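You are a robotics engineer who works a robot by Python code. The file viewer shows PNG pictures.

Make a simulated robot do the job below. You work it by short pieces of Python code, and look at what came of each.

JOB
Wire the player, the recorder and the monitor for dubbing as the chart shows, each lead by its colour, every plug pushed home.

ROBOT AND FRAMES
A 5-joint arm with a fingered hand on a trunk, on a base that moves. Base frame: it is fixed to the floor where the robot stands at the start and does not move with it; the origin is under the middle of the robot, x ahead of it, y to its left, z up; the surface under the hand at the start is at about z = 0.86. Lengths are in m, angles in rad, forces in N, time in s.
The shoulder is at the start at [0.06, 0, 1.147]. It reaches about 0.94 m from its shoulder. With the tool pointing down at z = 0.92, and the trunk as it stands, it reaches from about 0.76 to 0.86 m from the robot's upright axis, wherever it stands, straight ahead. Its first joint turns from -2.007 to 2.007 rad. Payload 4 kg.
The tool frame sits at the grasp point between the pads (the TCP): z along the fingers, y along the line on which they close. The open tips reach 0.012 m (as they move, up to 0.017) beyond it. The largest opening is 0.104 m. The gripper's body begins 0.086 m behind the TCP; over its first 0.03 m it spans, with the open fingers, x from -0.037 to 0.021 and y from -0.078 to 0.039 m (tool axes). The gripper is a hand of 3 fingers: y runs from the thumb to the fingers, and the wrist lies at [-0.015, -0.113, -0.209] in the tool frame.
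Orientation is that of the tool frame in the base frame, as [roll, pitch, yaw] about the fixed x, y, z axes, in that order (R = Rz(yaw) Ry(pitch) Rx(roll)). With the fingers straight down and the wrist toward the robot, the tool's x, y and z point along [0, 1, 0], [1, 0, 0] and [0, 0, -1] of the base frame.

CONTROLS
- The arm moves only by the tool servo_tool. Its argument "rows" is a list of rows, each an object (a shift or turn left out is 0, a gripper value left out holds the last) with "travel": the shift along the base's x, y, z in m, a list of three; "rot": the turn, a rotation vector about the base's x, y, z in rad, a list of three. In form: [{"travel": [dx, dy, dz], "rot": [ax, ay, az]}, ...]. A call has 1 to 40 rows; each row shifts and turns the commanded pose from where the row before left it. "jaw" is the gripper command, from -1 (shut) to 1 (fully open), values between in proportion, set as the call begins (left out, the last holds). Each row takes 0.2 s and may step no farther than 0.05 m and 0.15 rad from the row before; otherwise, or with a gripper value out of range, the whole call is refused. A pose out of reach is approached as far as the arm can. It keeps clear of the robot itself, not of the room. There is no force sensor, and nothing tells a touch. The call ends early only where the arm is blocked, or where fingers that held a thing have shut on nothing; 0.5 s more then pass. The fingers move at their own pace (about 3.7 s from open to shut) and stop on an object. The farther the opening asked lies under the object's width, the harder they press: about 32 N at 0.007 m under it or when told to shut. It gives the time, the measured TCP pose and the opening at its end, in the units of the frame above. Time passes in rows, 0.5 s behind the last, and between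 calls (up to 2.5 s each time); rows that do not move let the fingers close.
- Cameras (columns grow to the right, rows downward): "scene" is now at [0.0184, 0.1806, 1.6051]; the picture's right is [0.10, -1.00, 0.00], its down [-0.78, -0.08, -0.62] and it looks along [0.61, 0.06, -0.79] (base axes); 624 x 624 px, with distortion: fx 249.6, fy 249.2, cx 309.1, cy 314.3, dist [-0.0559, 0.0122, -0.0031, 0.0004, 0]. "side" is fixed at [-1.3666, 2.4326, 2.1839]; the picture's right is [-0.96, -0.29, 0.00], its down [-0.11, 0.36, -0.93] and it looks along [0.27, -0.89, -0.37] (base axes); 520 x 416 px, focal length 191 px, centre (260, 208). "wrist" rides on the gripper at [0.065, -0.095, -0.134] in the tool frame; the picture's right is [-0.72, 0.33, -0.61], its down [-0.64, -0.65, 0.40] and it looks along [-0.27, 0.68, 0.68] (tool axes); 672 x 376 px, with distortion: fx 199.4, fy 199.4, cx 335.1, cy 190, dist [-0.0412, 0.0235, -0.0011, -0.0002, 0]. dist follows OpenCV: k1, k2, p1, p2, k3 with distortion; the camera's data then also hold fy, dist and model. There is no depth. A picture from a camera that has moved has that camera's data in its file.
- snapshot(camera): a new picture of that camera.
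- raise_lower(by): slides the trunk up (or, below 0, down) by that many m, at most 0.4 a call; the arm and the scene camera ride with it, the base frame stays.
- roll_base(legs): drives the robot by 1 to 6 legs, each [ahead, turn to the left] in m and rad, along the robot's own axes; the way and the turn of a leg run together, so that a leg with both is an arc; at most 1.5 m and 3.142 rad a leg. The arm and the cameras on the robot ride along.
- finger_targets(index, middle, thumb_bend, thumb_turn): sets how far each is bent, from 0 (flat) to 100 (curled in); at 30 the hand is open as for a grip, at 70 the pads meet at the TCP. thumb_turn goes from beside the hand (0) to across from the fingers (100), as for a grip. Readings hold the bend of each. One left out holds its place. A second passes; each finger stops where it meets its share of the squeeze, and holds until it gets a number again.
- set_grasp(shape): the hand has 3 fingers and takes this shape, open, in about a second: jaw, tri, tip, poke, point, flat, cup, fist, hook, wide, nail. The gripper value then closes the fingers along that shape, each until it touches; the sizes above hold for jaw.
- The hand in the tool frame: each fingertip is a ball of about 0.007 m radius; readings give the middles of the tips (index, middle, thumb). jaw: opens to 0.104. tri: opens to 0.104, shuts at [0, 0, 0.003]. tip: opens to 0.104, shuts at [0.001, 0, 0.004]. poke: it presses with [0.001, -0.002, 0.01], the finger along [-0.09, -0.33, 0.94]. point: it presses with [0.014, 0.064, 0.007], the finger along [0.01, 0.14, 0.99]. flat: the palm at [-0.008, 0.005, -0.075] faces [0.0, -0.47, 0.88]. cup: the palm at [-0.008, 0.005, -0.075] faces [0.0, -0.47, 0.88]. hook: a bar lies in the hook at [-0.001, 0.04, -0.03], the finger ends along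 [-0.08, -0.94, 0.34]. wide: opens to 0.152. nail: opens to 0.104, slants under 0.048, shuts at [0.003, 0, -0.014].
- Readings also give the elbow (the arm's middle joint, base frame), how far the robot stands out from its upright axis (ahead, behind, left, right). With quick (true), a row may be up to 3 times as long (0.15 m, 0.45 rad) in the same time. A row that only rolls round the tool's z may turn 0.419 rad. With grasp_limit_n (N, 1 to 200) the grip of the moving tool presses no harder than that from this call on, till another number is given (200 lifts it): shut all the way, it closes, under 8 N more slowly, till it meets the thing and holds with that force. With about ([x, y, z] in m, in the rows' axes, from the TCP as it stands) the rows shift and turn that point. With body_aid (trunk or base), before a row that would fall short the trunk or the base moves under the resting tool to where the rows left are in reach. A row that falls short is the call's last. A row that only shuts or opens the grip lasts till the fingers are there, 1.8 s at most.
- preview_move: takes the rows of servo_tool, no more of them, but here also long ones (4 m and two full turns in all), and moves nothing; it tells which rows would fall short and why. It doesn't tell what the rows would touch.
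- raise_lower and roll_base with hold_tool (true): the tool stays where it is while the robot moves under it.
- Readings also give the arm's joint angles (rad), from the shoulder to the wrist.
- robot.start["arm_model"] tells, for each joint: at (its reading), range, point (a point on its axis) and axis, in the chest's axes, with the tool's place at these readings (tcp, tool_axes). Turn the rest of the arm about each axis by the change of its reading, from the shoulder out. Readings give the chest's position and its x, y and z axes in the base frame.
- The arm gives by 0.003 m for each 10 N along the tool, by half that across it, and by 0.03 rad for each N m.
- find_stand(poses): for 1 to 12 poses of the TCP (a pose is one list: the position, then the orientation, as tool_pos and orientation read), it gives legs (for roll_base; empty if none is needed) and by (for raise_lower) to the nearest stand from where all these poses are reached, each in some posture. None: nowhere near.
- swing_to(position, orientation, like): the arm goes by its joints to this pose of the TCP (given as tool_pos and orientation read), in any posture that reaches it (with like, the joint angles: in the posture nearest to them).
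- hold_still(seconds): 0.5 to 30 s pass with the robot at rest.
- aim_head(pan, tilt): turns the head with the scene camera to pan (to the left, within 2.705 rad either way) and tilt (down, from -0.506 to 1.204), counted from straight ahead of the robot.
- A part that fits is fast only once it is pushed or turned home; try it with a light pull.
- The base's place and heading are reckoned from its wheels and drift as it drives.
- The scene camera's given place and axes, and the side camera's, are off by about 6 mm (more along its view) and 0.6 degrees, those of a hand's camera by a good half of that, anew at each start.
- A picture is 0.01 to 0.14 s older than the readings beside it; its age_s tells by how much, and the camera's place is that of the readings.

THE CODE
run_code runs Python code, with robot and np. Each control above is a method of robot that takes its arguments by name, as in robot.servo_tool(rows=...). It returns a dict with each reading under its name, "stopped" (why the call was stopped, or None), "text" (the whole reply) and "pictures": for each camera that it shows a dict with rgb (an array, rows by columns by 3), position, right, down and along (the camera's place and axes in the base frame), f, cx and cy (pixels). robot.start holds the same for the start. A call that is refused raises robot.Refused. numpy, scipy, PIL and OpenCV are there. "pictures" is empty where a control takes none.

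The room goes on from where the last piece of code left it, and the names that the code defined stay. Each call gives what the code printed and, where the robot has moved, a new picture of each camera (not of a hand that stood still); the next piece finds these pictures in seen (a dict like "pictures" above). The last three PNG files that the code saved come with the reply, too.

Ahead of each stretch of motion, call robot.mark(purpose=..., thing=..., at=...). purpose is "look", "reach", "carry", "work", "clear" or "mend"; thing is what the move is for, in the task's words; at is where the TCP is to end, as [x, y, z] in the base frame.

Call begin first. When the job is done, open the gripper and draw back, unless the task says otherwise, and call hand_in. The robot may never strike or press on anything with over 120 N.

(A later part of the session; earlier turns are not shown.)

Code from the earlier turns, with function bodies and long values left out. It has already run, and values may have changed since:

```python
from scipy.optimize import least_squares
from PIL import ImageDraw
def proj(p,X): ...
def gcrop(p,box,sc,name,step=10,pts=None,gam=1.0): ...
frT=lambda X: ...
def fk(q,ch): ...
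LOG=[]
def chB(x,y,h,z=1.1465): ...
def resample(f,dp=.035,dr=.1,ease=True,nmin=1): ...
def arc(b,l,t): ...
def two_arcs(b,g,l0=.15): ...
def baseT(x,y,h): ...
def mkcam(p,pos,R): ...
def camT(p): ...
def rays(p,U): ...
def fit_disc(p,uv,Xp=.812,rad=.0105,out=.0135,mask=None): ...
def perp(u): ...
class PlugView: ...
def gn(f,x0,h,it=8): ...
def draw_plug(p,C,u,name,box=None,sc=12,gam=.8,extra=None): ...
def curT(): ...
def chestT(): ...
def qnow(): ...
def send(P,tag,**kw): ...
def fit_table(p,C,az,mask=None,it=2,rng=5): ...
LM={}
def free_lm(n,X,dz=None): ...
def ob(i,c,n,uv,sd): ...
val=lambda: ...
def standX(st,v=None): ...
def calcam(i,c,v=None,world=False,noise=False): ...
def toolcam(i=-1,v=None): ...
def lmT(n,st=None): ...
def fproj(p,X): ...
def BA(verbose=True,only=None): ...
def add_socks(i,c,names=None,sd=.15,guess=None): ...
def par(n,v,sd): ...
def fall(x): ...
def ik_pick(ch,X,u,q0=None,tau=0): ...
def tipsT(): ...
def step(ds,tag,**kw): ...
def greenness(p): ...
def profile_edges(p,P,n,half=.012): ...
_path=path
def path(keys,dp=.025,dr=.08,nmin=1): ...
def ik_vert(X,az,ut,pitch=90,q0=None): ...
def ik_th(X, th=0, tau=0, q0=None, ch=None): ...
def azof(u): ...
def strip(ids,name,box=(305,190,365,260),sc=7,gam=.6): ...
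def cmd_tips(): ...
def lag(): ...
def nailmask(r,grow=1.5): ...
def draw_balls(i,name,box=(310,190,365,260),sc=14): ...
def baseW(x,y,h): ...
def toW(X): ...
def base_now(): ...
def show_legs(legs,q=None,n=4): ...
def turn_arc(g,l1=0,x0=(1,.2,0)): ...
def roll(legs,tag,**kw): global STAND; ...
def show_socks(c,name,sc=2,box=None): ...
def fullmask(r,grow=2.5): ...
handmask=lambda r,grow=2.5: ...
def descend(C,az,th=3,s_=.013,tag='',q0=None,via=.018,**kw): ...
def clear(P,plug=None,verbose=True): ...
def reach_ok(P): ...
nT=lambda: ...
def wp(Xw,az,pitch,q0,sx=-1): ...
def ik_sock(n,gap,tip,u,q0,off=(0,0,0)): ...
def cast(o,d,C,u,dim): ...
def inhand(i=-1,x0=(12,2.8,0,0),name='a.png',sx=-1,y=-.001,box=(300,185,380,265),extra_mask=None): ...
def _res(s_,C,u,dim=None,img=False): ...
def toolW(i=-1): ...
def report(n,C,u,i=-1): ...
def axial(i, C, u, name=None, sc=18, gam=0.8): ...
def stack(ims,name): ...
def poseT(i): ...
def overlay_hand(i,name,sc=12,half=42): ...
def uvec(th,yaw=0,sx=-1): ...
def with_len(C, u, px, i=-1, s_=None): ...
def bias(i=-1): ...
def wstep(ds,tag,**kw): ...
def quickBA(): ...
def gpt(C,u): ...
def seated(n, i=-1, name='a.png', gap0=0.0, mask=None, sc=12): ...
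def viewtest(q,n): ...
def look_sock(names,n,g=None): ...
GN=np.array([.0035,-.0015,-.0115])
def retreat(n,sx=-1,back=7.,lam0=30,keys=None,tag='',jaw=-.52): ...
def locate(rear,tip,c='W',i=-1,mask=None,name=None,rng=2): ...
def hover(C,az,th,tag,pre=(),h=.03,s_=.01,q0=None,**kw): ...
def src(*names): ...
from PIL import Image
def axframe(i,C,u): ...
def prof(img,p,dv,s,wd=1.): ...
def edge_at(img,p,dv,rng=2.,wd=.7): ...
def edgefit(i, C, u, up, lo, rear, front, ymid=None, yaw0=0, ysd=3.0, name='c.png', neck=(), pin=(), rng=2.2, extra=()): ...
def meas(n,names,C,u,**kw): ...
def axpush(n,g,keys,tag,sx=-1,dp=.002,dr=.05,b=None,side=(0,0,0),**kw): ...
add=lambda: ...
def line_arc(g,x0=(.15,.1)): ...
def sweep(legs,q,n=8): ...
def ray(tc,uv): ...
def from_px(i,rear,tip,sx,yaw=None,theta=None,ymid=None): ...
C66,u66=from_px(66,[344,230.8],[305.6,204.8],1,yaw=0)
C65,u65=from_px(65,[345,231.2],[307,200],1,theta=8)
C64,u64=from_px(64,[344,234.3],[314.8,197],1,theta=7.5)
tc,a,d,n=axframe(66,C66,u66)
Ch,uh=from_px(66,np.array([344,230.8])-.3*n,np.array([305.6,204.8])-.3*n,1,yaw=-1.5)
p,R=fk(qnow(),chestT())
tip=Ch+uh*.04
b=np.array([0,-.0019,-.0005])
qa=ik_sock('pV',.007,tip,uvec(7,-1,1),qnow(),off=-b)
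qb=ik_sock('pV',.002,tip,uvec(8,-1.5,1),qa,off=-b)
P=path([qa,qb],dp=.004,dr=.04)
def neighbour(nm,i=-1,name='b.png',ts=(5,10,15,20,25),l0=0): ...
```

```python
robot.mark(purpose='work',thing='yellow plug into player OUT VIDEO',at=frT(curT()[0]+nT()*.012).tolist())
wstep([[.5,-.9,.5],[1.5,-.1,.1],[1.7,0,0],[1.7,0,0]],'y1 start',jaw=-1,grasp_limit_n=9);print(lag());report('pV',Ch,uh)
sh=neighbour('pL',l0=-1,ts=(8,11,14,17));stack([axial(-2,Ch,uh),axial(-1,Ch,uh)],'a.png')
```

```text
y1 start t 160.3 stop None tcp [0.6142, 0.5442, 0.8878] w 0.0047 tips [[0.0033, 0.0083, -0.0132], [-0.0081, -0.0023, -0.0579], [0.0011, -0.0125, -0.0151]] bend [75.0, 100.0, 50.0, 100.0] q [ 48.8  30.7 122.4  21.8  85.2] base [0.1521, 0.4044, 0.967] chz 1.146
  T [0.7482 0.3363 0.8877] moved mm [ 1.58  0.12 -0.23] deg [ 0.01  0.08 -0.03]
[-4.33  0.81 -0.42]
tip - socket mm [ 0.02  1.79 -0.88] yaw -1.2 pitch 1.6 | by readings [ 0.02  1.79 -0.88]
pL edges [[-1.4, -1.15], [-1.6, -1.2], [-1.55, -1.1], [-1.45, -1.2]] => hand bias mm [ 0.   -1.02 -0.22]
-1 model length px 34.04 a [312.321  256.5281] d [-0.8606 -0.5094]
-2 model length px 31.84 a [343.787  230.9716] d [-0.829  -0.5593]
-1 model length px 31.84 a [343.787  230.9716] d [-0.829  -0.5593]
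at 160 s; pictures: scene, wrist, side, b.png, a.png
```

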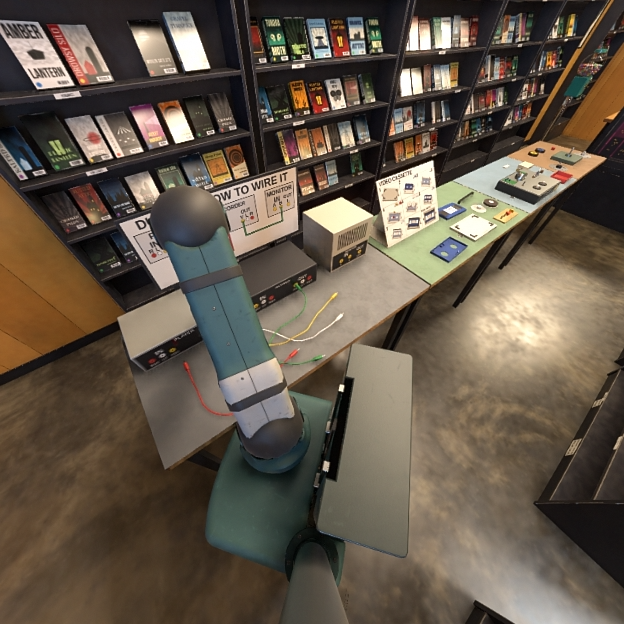

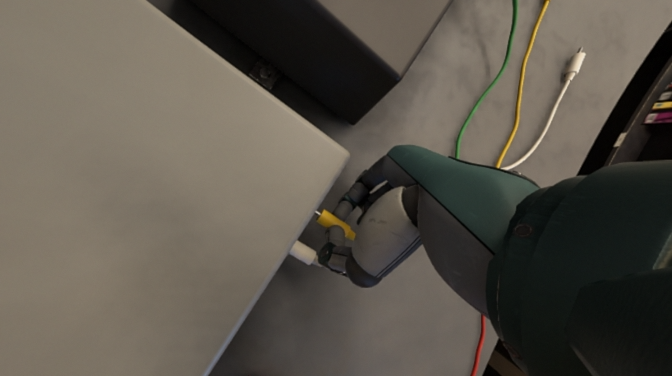

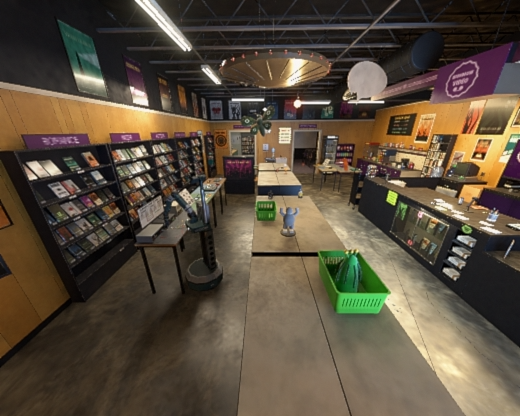

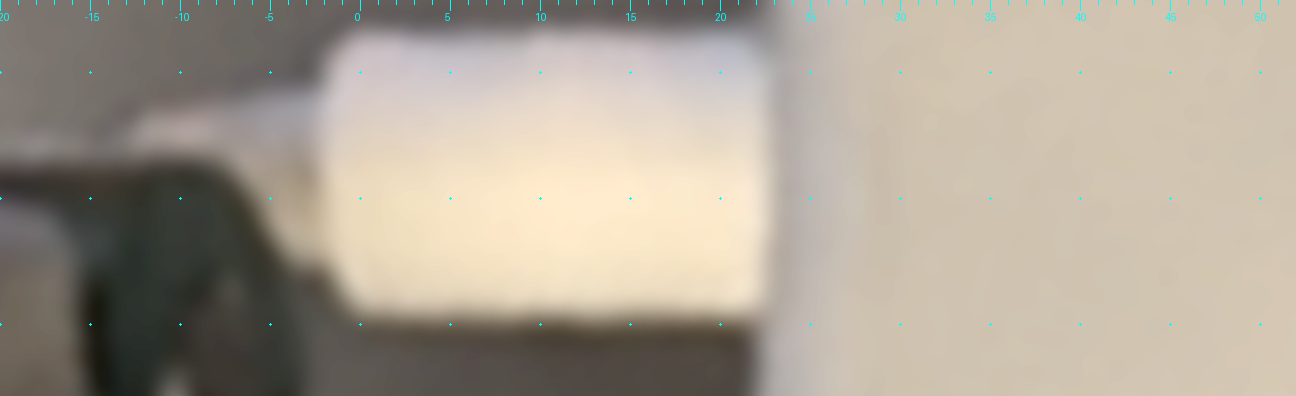

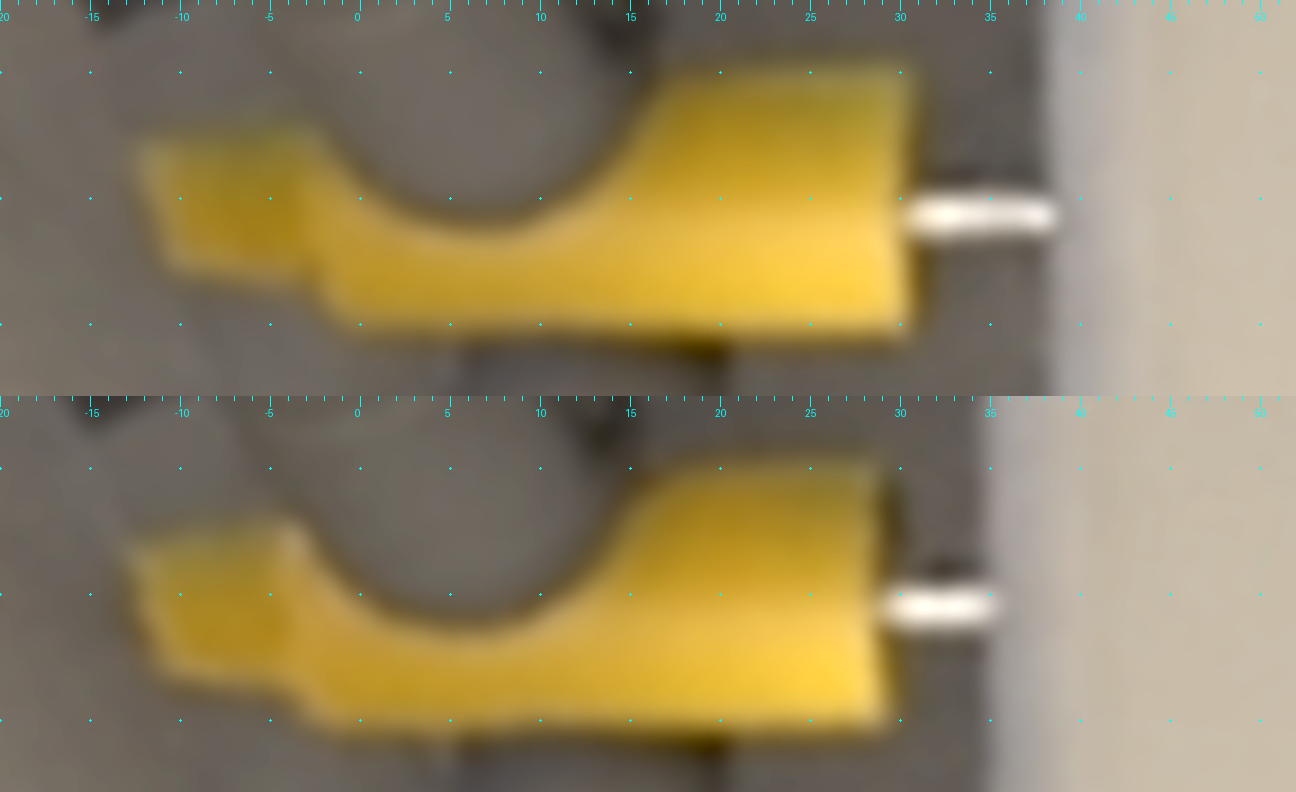

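```python
def rims(i,C,u,Lb=.028,Lp=.012):
    tc=toolcam(i);v=tc['position']-C;v-=u*(v@u);v/=np.linalg.norm(v);a=proj(tc,C);d=proj(tc,C+u*.028)-a;d/=np.linalg.norm(d)
    f=lambda X:(proj(tc,X)-a)@d
    T=C+u*(Lb+Lp-.002);s=T-tc['position'];s/=np.linalg.norm(s);e=u-s*(u@s);e/=np.linalg.norm(e)
    r=np.array([f(C+v*.006),f(C+u*Lb+v*.006),f(C+u*Lb-v*.006),f(T+e*.002)]);return np.array([r[1]-r[0],r[3]-r[1],r[2]-r[1]])
for yw in(4,0,-4,-8,-12):
    c_,u_=from_px(66,np.array([344,230.8])-.3*n,np.array([305.6,204.8])-.3*n,1,yaw=yw);print('   ',rims(66,c_,u_).round(2));report('pV',c_,u_,67)
for i,c_,u_ in((64,C64,u64),(65,C65,u65)):
    p,R=toolW(i);print(i,rims(i,c_,u_).round(2),'z rear, tip',(p+R@c_)[2].round(4),(p+R@(c_+u_*.04))[2].round(4))
import matplotlib;matplotlib.use('Agg');import matplotlib.pyplot as plt
fig,ax=plt.subplots(4,1,figsize=(14,12))
for k,(i,c_,u_) in enumerate(((64,C64,u64),(65,C65,u65),(66,Ch,uh),(67,Ch,uh))):
    tc,a,d,n_=axframe(i,c_,u_);s=np.arange(-8,52,.1)
    for l in(-4.5,-1,1,3,4.5):ax[k].plot(s,prof(tc['rgb'],a+n_*(l-(1 if i==64 else 0)),d,s,.5)@[.3,.59,.11],label=str(l))
    ax[k].set_xticks(range(-8,52,2));ax[k].grid();ax[k].legend()
plt.tight_layout();plt.savefig('a.png')
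```

```text
[  9.58 -10.84  13.15   4.  ] [ 0.23  0.27 -0.28 -0.18 -0.  ]
    [33.97 14.59  0.65]
tip - socket mm [-1.78  1.76 -5.6 ] yaw -1.2 pitch -7.6 | by readings [-0.19  1.85 -5.88]
[  9.65 -10.91   7.62  -0.  ] [ 0.05  0.08 -0.06 -0.06 -0.  ]
    [33.26 15.63  2.39]
tip - socket mm [-1.59  1.7  -1.94] yaw -1.3 pitch -0.8 | by readings [-0.    1.79 -2.22]
[  9.46 -11.19   2.86  -3.99] [-0.22 -0.44  0.25  0.3   0.03]
    [32.2  16.45  3.99]
tip - socket mm [-1.58  1.75  1.58] yaw -0.8 pitch 5.4 | by readings [0.01 1.84 1.3 ]
[  9.03 -11.71  -1.14  -7.98] [-0.52 -1.27  0.56  0.85  0.1 ]
    [30.96 17.08  5.43]
tip - socket mm [-1.65  1.93  5.01] yaw 0.1 pitch 11.0 | by readings [-0.05  2.02  4.73]
[  8.34 -12.47  -4.53 -11.96] [-0.81 -2.34  0.83  1.55  0.22]
    [29.64 17.58  6.73]
tip - socket mm [-1.73  2.21  8.44] yaw 1.4 pitch 16.0 | by readings [-0.12  2.3   8.17]
64 [34.02 13.4  -0.82] z rear, tip 0.8649 0.8655
65 [33.94 15.05  1.3 ] z rear, tip 0.867 0.8672
Traceback (most recent call last):
  File "code100", line 11, in <module>
    import matplotlib;matplotlib.use('Agg');import matplotlib.pyplot as plt
    ^^^^^^^^^^^^^^^^^
ModuleNotFoundError: No module named 'matplotlib'
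at 160 s; pictures: none, as the robot has not moved
```

```python
def plotp(items,name,ls=(-4.5,-1.2,1,3,4.5)):
    W_,H_=1400,260;I=Image.new('RGB',(W_,H_*len(items)),'white');dr=ImageDraw.Draw(I);s=np.arange(-8,52,.1)
    for k,(i,c_,u_,l0) in enumerate(items):
        tc,a,d,n_=axframe(i,c_,u_);Y=[prof(tc['rgb'],a+n_*(l+l0),d,s,.5)@[.3,.59,.11] for l in ls];lo,hi=np.min(Y),np.max(Y)
        for t in range(-8,52):x=(t+8)/60*W_;dr.line([x,k*H_,x,(k+1)*H_],fill=(220,220,220) if t%5 else (150,150,150));dr.text((x+1,k*H_),str(t),fill='black')
        for y,col in zip(Y,('red','black','blue','green','orange')):dr.line([((t+8)/60*W_,(k+1)*H_-5-(v-lo)/(hi-lo)*(H_-20)) for t,v in zip(s,y)],fill=col)
    I.save(name)
plotp([(64,C64,u64,-.7),(65,C65,u65,-.3),(66,Ch,uh,0),(67,Ch,uh,0),(68,Ch,uh,0)],'a.png')
```

```text
at 160 s; pictures: a.png
```

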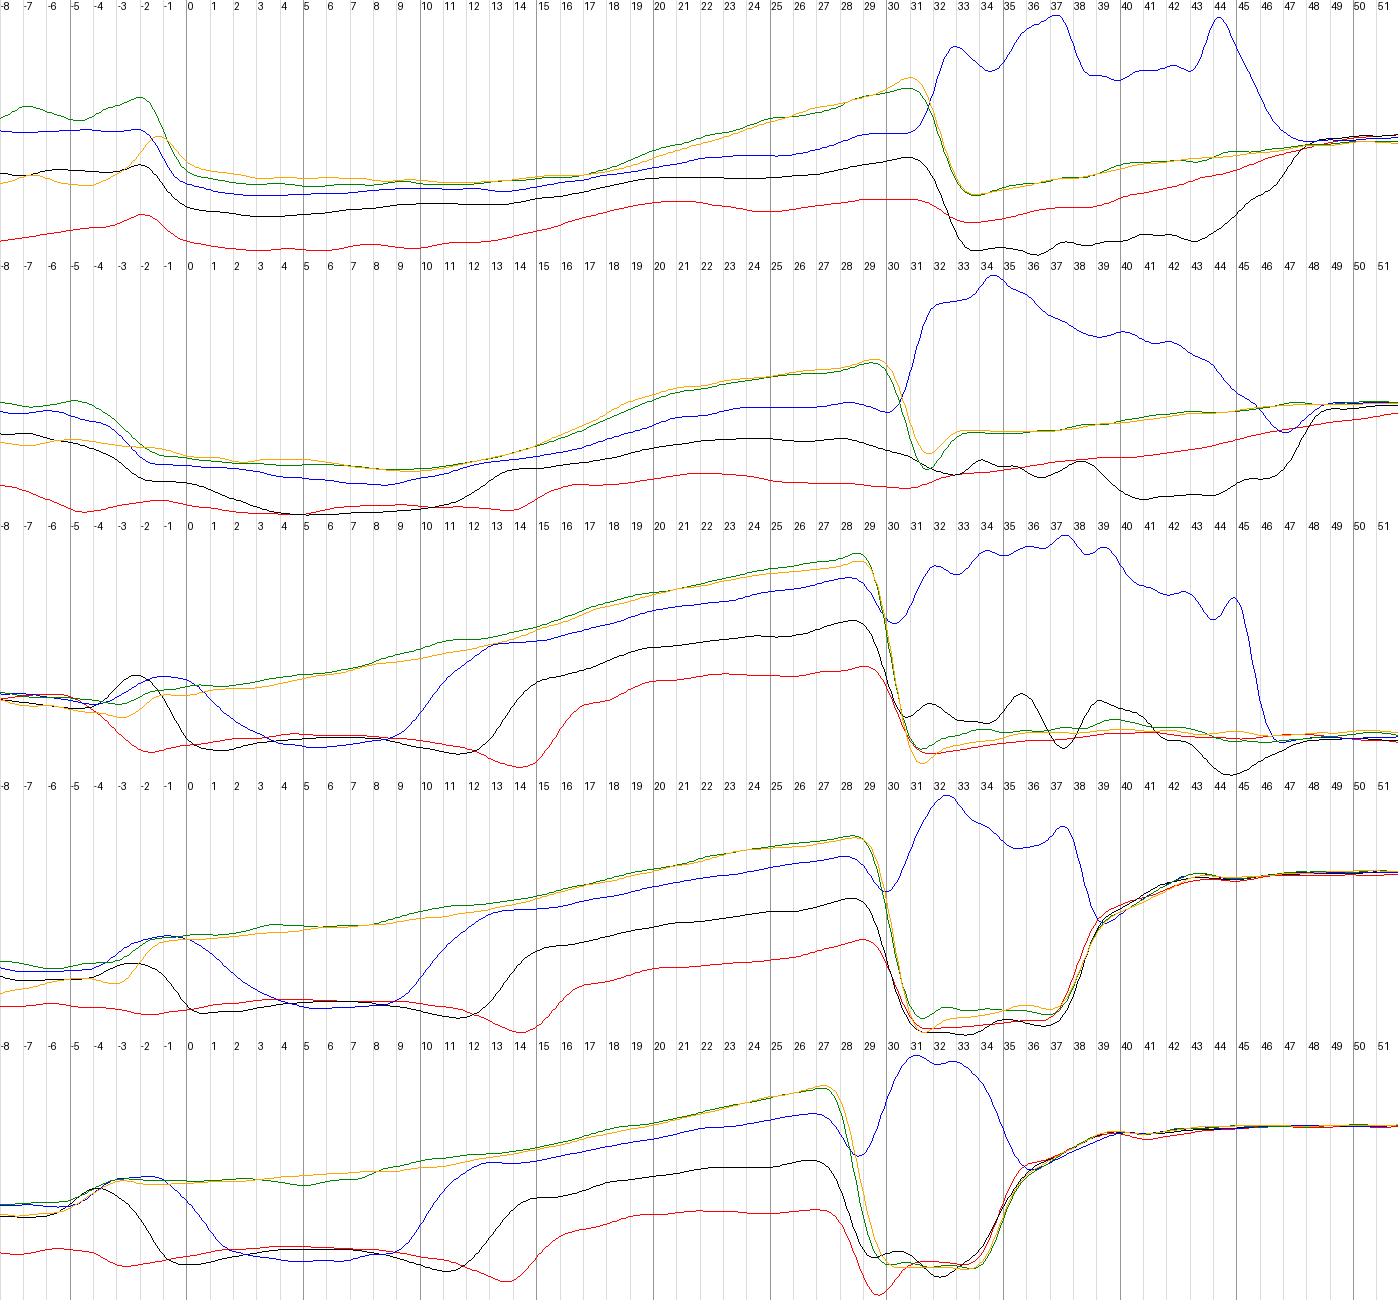

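```python
wstep([[-2.5,0,.1],[-1.7,-.1,1.1],[0,-.1,1.4],[1.5,0,.1],[1.7,0,0],[1.7,0,0],[1,0,0]],'y1 start2');print(lag());report('pV',Ch,uh)
sh=neighbour('pL',l0=-1,ts=(8,11,14));stack([axial(-2,Ch,uh),axial(-1,Ch,uh)],'a.png')
```

```text
y1 start2 t 162.0 stop None tcp [0.6179, 0.5436, 0.8913] w 0.0046 tips [[0.0033, 0.0083, -0.0132], [-0.0081, -0.0023, -0.0579], [0.0028, -0.0131, -0.015]] bend [75.0, 100.0, 50.0, 100.0] q [ 48.9  30.5 121.8  22.4  85.1] base [0.1522, 0.4044, 0.967] chz 1.146
  T [0.7521 0.3354 0.8931] moved mm [ 3.97 -0.96  5.35] deg [-0.06 -0.05 -0.1 ]
[-1.55  0.27  2.45]
tip - socket mm [3.97 0.78 4.5 ] yaw -1.3 pitch 1.6 | by readings [3.97 0.78 4.5 ]
pL edges [[-1.8, -1.4], [-1.85, -1.4], [-2.0, -1.3]] => hand bias mm [-0.   -1.29 -0.27]
-1 model length px 32.74 a [314.8814 257.7952] d [-0.8616 -0.5076]
-2 model length px 31.84 a [343.787  230.9716] d [-0.829  -0.5593]
-1 model length px 31.84 a [343.787  230.9716] d [-0.829  -0.5593]
at 162 s; pictures: scene, wrist, side, b.png, a.png
```

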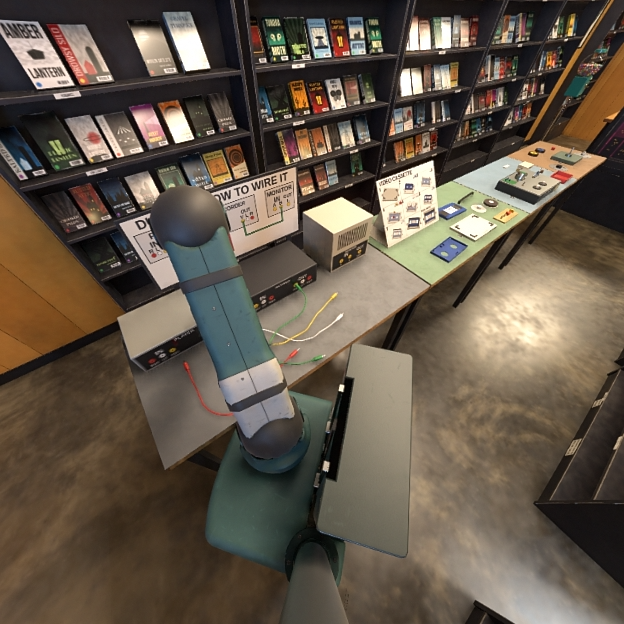

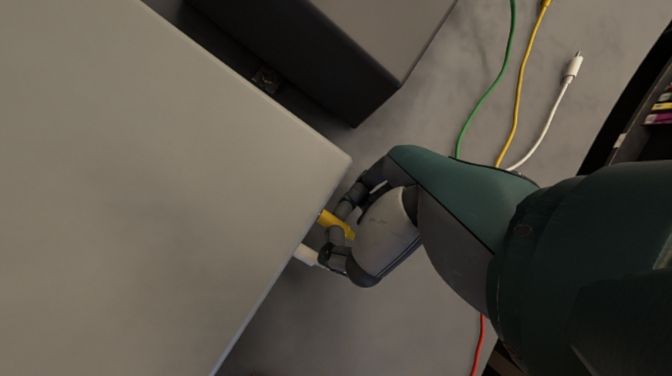

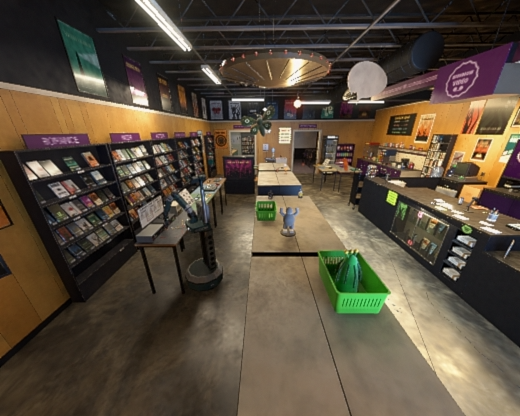

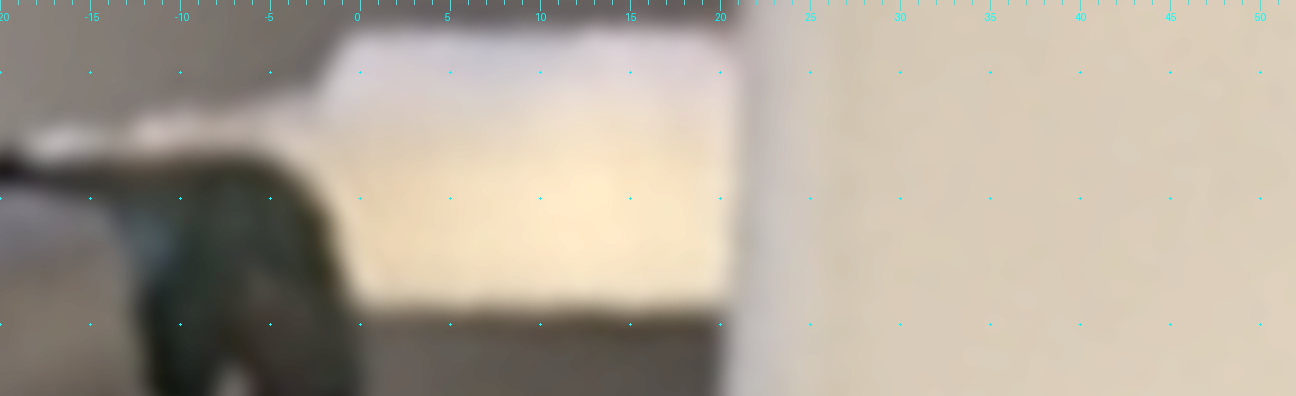

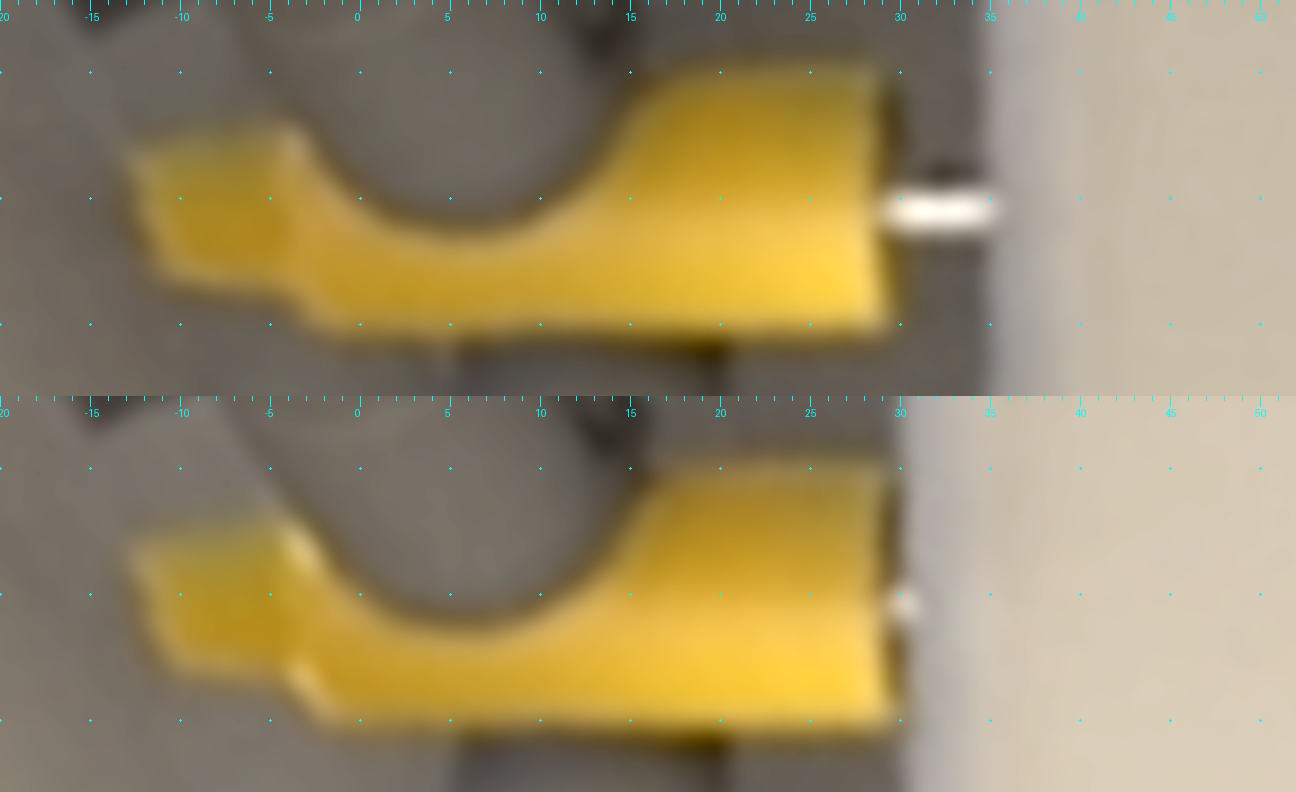

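```python
g=gpt(Ch,uh);b=np.array([0,-.0012,-.0015]);p,R=curT();print((p+R@g+b-lmT('pV'))*1e3)
axpush('pV',g,[(25,13,0),(22.5,19,0),(19,24,0)],'y1 push',sx=1,b=b,jaw=-1,grasp_limit_n=10)
p,R=curT();print((p+R@g-lmT('pV'))*1e3,lag());show_socks('W','b.png',5,(220,60,460,320));seated('pV',gap0=5)
```

```text
[-26.4079   0.2317   2.1422]
[ 48.3  28.3 131.5   0.9  94.2] 9
clear {'player': (12, 8, 0), 'rec': (38, 0, 3), 'table': (26, 8, 5), 'pL': (14, 8, 7)}
y1 push t 163.9 stop None tcp [0.6261, 0.5471, 0.8891] w 0.0038 tips [[0.0051, 0.0084, -0.0127], [-0.0081, -0.0023, -0.0579], [0.0028, -0.0131, -0.015]] bend [75.0, 100.0, 50.0, 100.0] q [ 48.3  28.9 131.5   0.5  94.3] base [0.1521, 0.4044, 0.967] chz 1.146
  n 8 T [0.7607 0.3358 0.8879] err mm [-2.16  0.72 -2.91] deg [-0.07 -0.13 -0.13]
[-21.2009   1.9124  -1.407 ] [-3.87  0.92 -0.51]
W {'pR': [277.8, 289.0], 'pL': [295.8, 250.1], 'pV': [313.1, 212.6], 'rV': [374.3, 80.7], 'rL': [387.7, 51.9], 'rR': [400.4, 24.3]}
pV gap mm, side mm, tilt deg [ 6.2   0.83 -2.33] rms 8.0
at 164 s; pictures: scene, wrist, side, b.png, a.png
```

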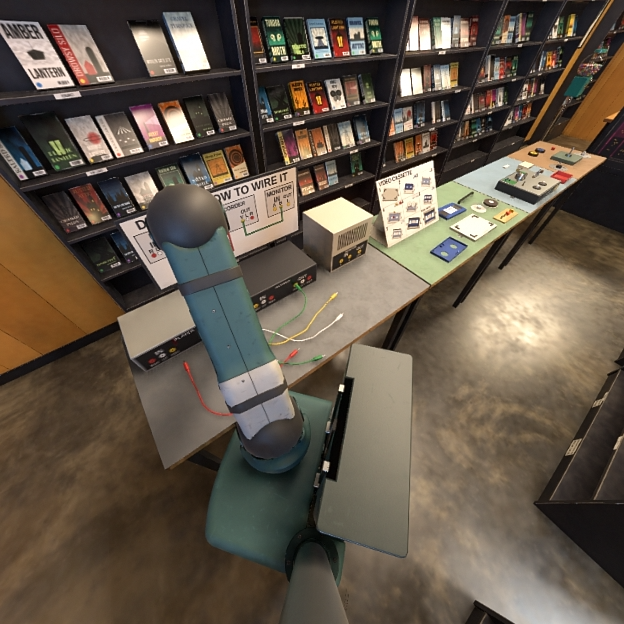

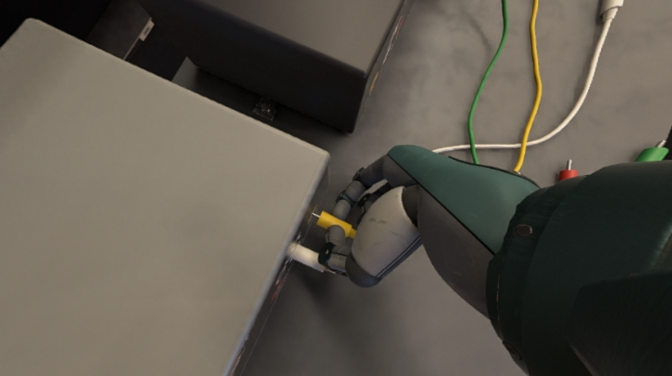

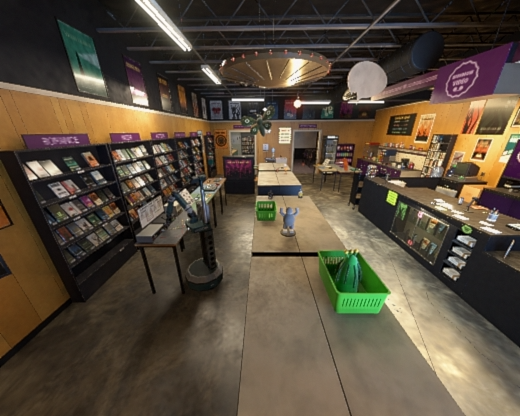

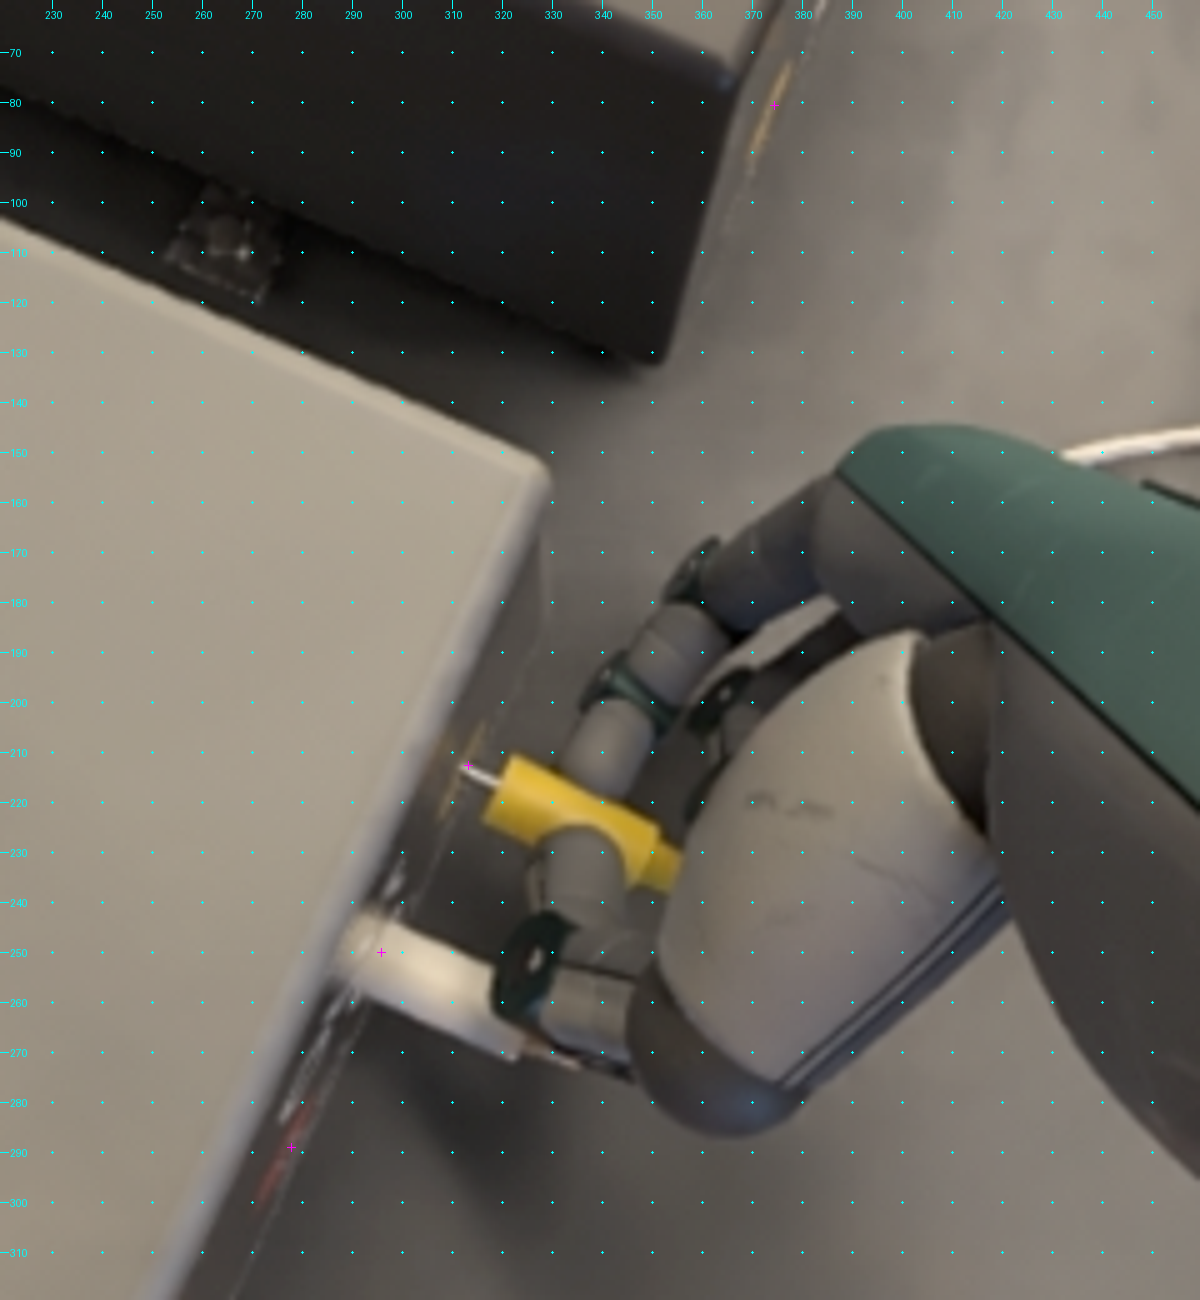

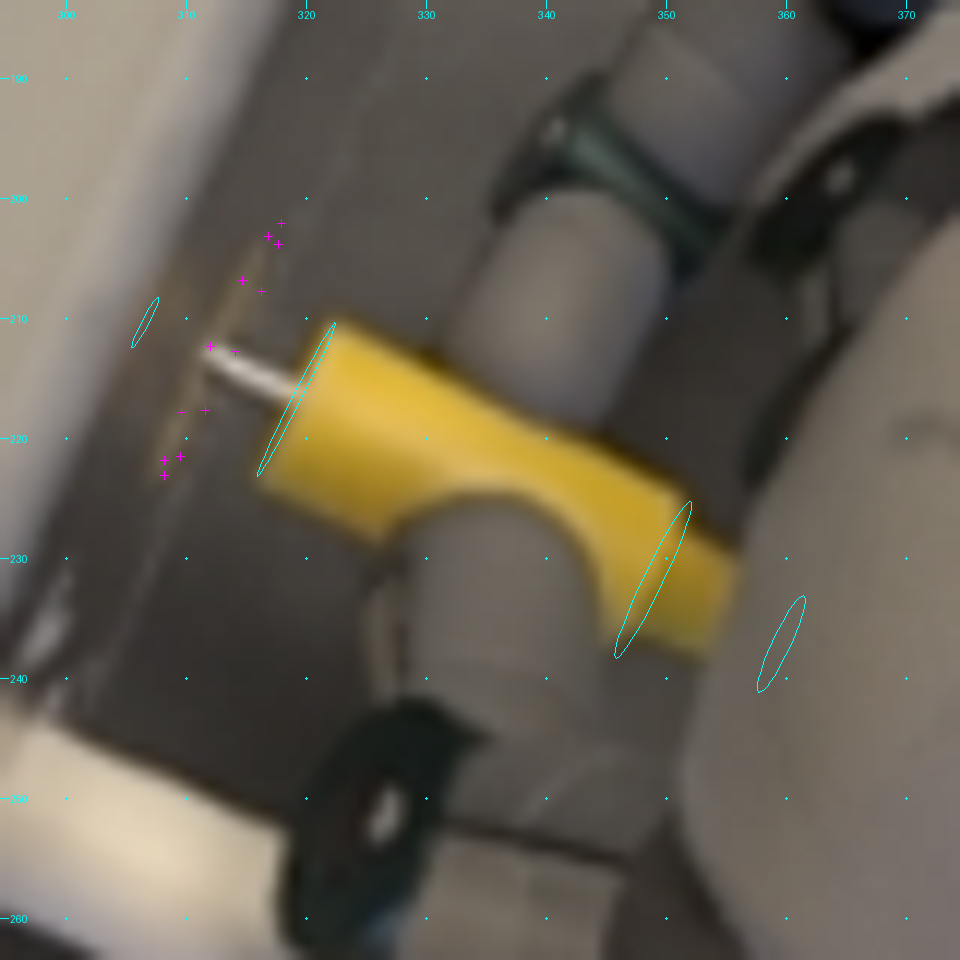

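```python
wstep([[1.0,-.3,.7],[1.0,-.2,.5]],'y1 push2');p,R=curT();print((p+R@g-lmT('pV'))*1e3,lag())
snap=robot.snapshot(camera='wrist');pic=snap['pictures']['wrist'];gcrop(pic,(295,190,375,260),12,'a.png',gam=.8)
```

```text
y1 push2 t 164.5 stop None tcp [0.6283, 0.5467, 0.8896] w 0.004 tips [[0.0027, 0.0082, -0.0124], [-0.0081, -0.0023, -0.0579], [0.0028, -0.0131, -0.015]] bend [75.0, 100.0, 50.0, 100.0] q [ 48.3  28.8 131.1   0.9  94.4] base [0.1522, 0.4044, 0.967] chz 1.146
  T [0.7621 0.3351 0.8906] moved mm [ 1.45 -0.71  2.69] deg [-0.05  0.02 -0.13]
[-19.7558   1.2145   1.2903] [-4.57  0.82  0.84]
at 165 s; pictures: scene, wrist, side, a.png
```

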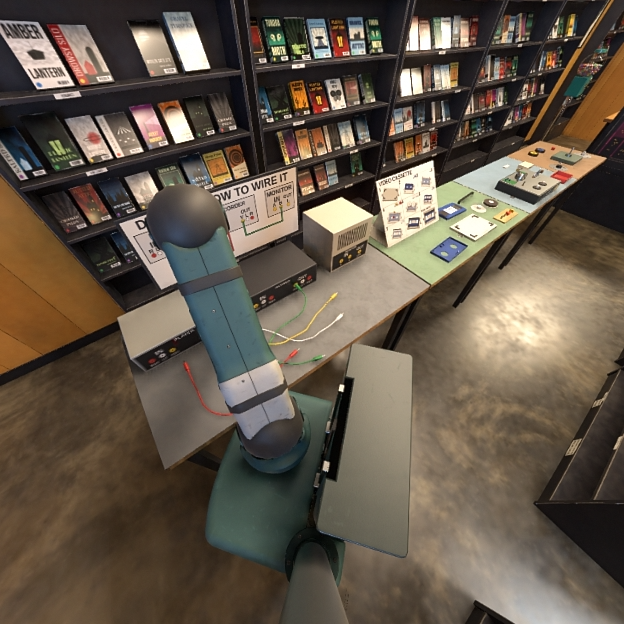

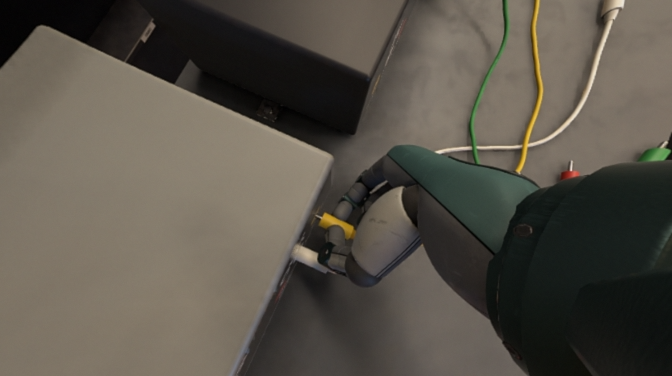

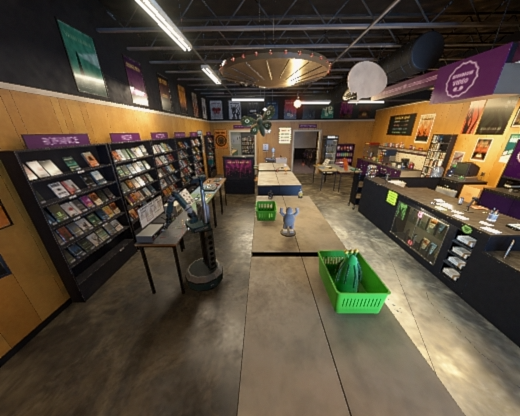

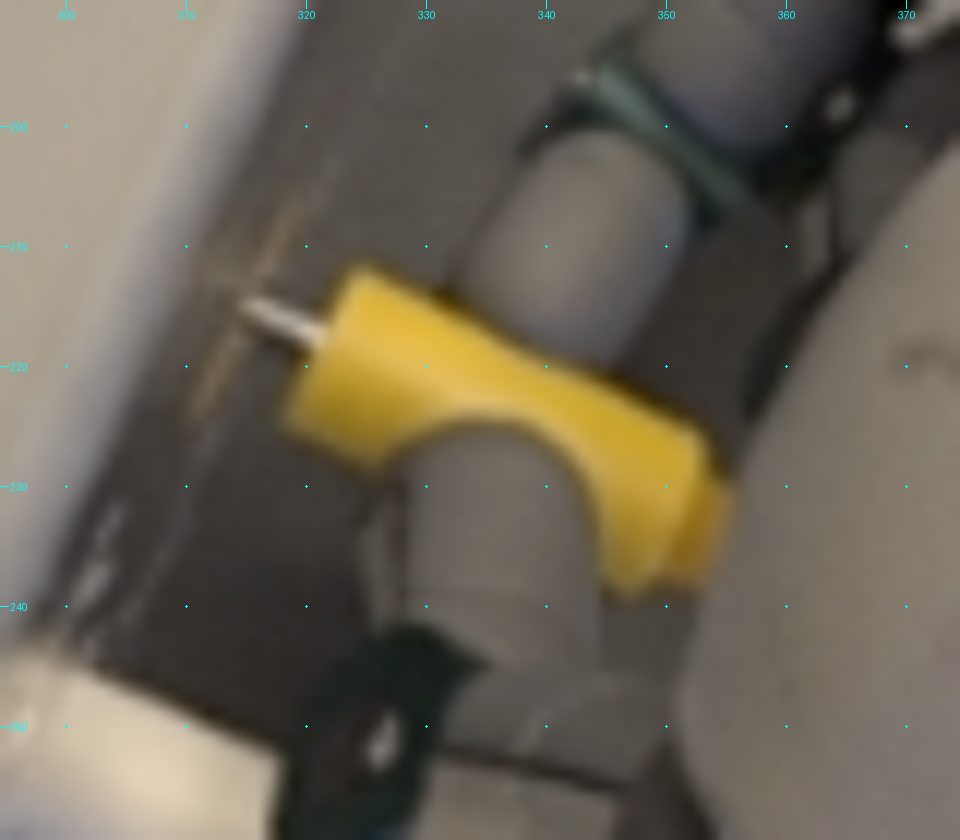

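```python
def to_neck(n,sx,b,lam,tag,gap=40.5):
    lg_=lag()*1e-3;lx=min(lg_@nT(),0)*nT();p,R=curT();lam0=np.degrees(np.arcsin((R.T@nT())[2]));Q=[qnow()]
    for gp,l in((30,(lam0+lam)/2),(gap,lam)):Q.append(ik_sock(n,gp*1e-3,GN,uvec(l,0,sx),Q[-1],off=-b))
    P=_path(Q[1:],.006,.07,GN,1);P=[P[0],(P[0][0]+lx*.5,P[0][1])]+[(p+lx,R) for p,R in [P[0]]+P];print(np.degrees(Q[-1]).round(1),len(P));assert clear(P)>.002 and reach_ok(P)
    send(P,tag,jaw=-.72);p,R=curT();print('GN - socket by readings',((p+R@GN-lmT(n))*1e3).round(2),'lag',lag())
to_neck('pV',1,np.array([-.0007,-.0012,-.0005]),31,'y1 back');show_socks('W','b.png',5,(220,60,460,320));seated('pV',gap0=5)
```

```text
[ 48.4  27.3 138.8 -10.8  98.5] 8
clear {'player': (13, 0, 0), 'rec': (43, 0, 3), 'table': (23, 7, 5), 'pL': (14, 4, 7)}
y1 back t 166.2 stop None tcp [0.6095, 0.5433, 0.8876] w 0.0149 tips [[0.0027, 0.0141, -0.0131], [-0.0089, -0.004, -0.0482], [0.0024, -0.0145, -0.015]] bend [73.0, 93.0, 50.0, 100.0] q [ 48.4  27.9 138.8 -11.5  98.6] base [0.1522, 0.4044, 0.967] chz 1.1462
  n 7 T [0.7438 0.3368 0.8876] err mm [ 4.7   1.09 -2.34] deg [-0.15 -0.13 -0.07]
GN - socket by readings [-39.7    2.25  -1.83] lag [-0.29  1.81 -1.22]
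W {'pR': [263.6, 282.2], 'pL': [278.7, 243.3], 'pV': [293.4, 205.7], 'rV': [346.1, 73.0], 'rL': [357.7, 43.9], 'rR': [368.8, 15.9]}
pV gap mm, side mm, tilt deg [ 5.6   0.97 -0.19] rms 6.7
at 166 s; pictures: scene, wrist, side, b.png, a.png
```

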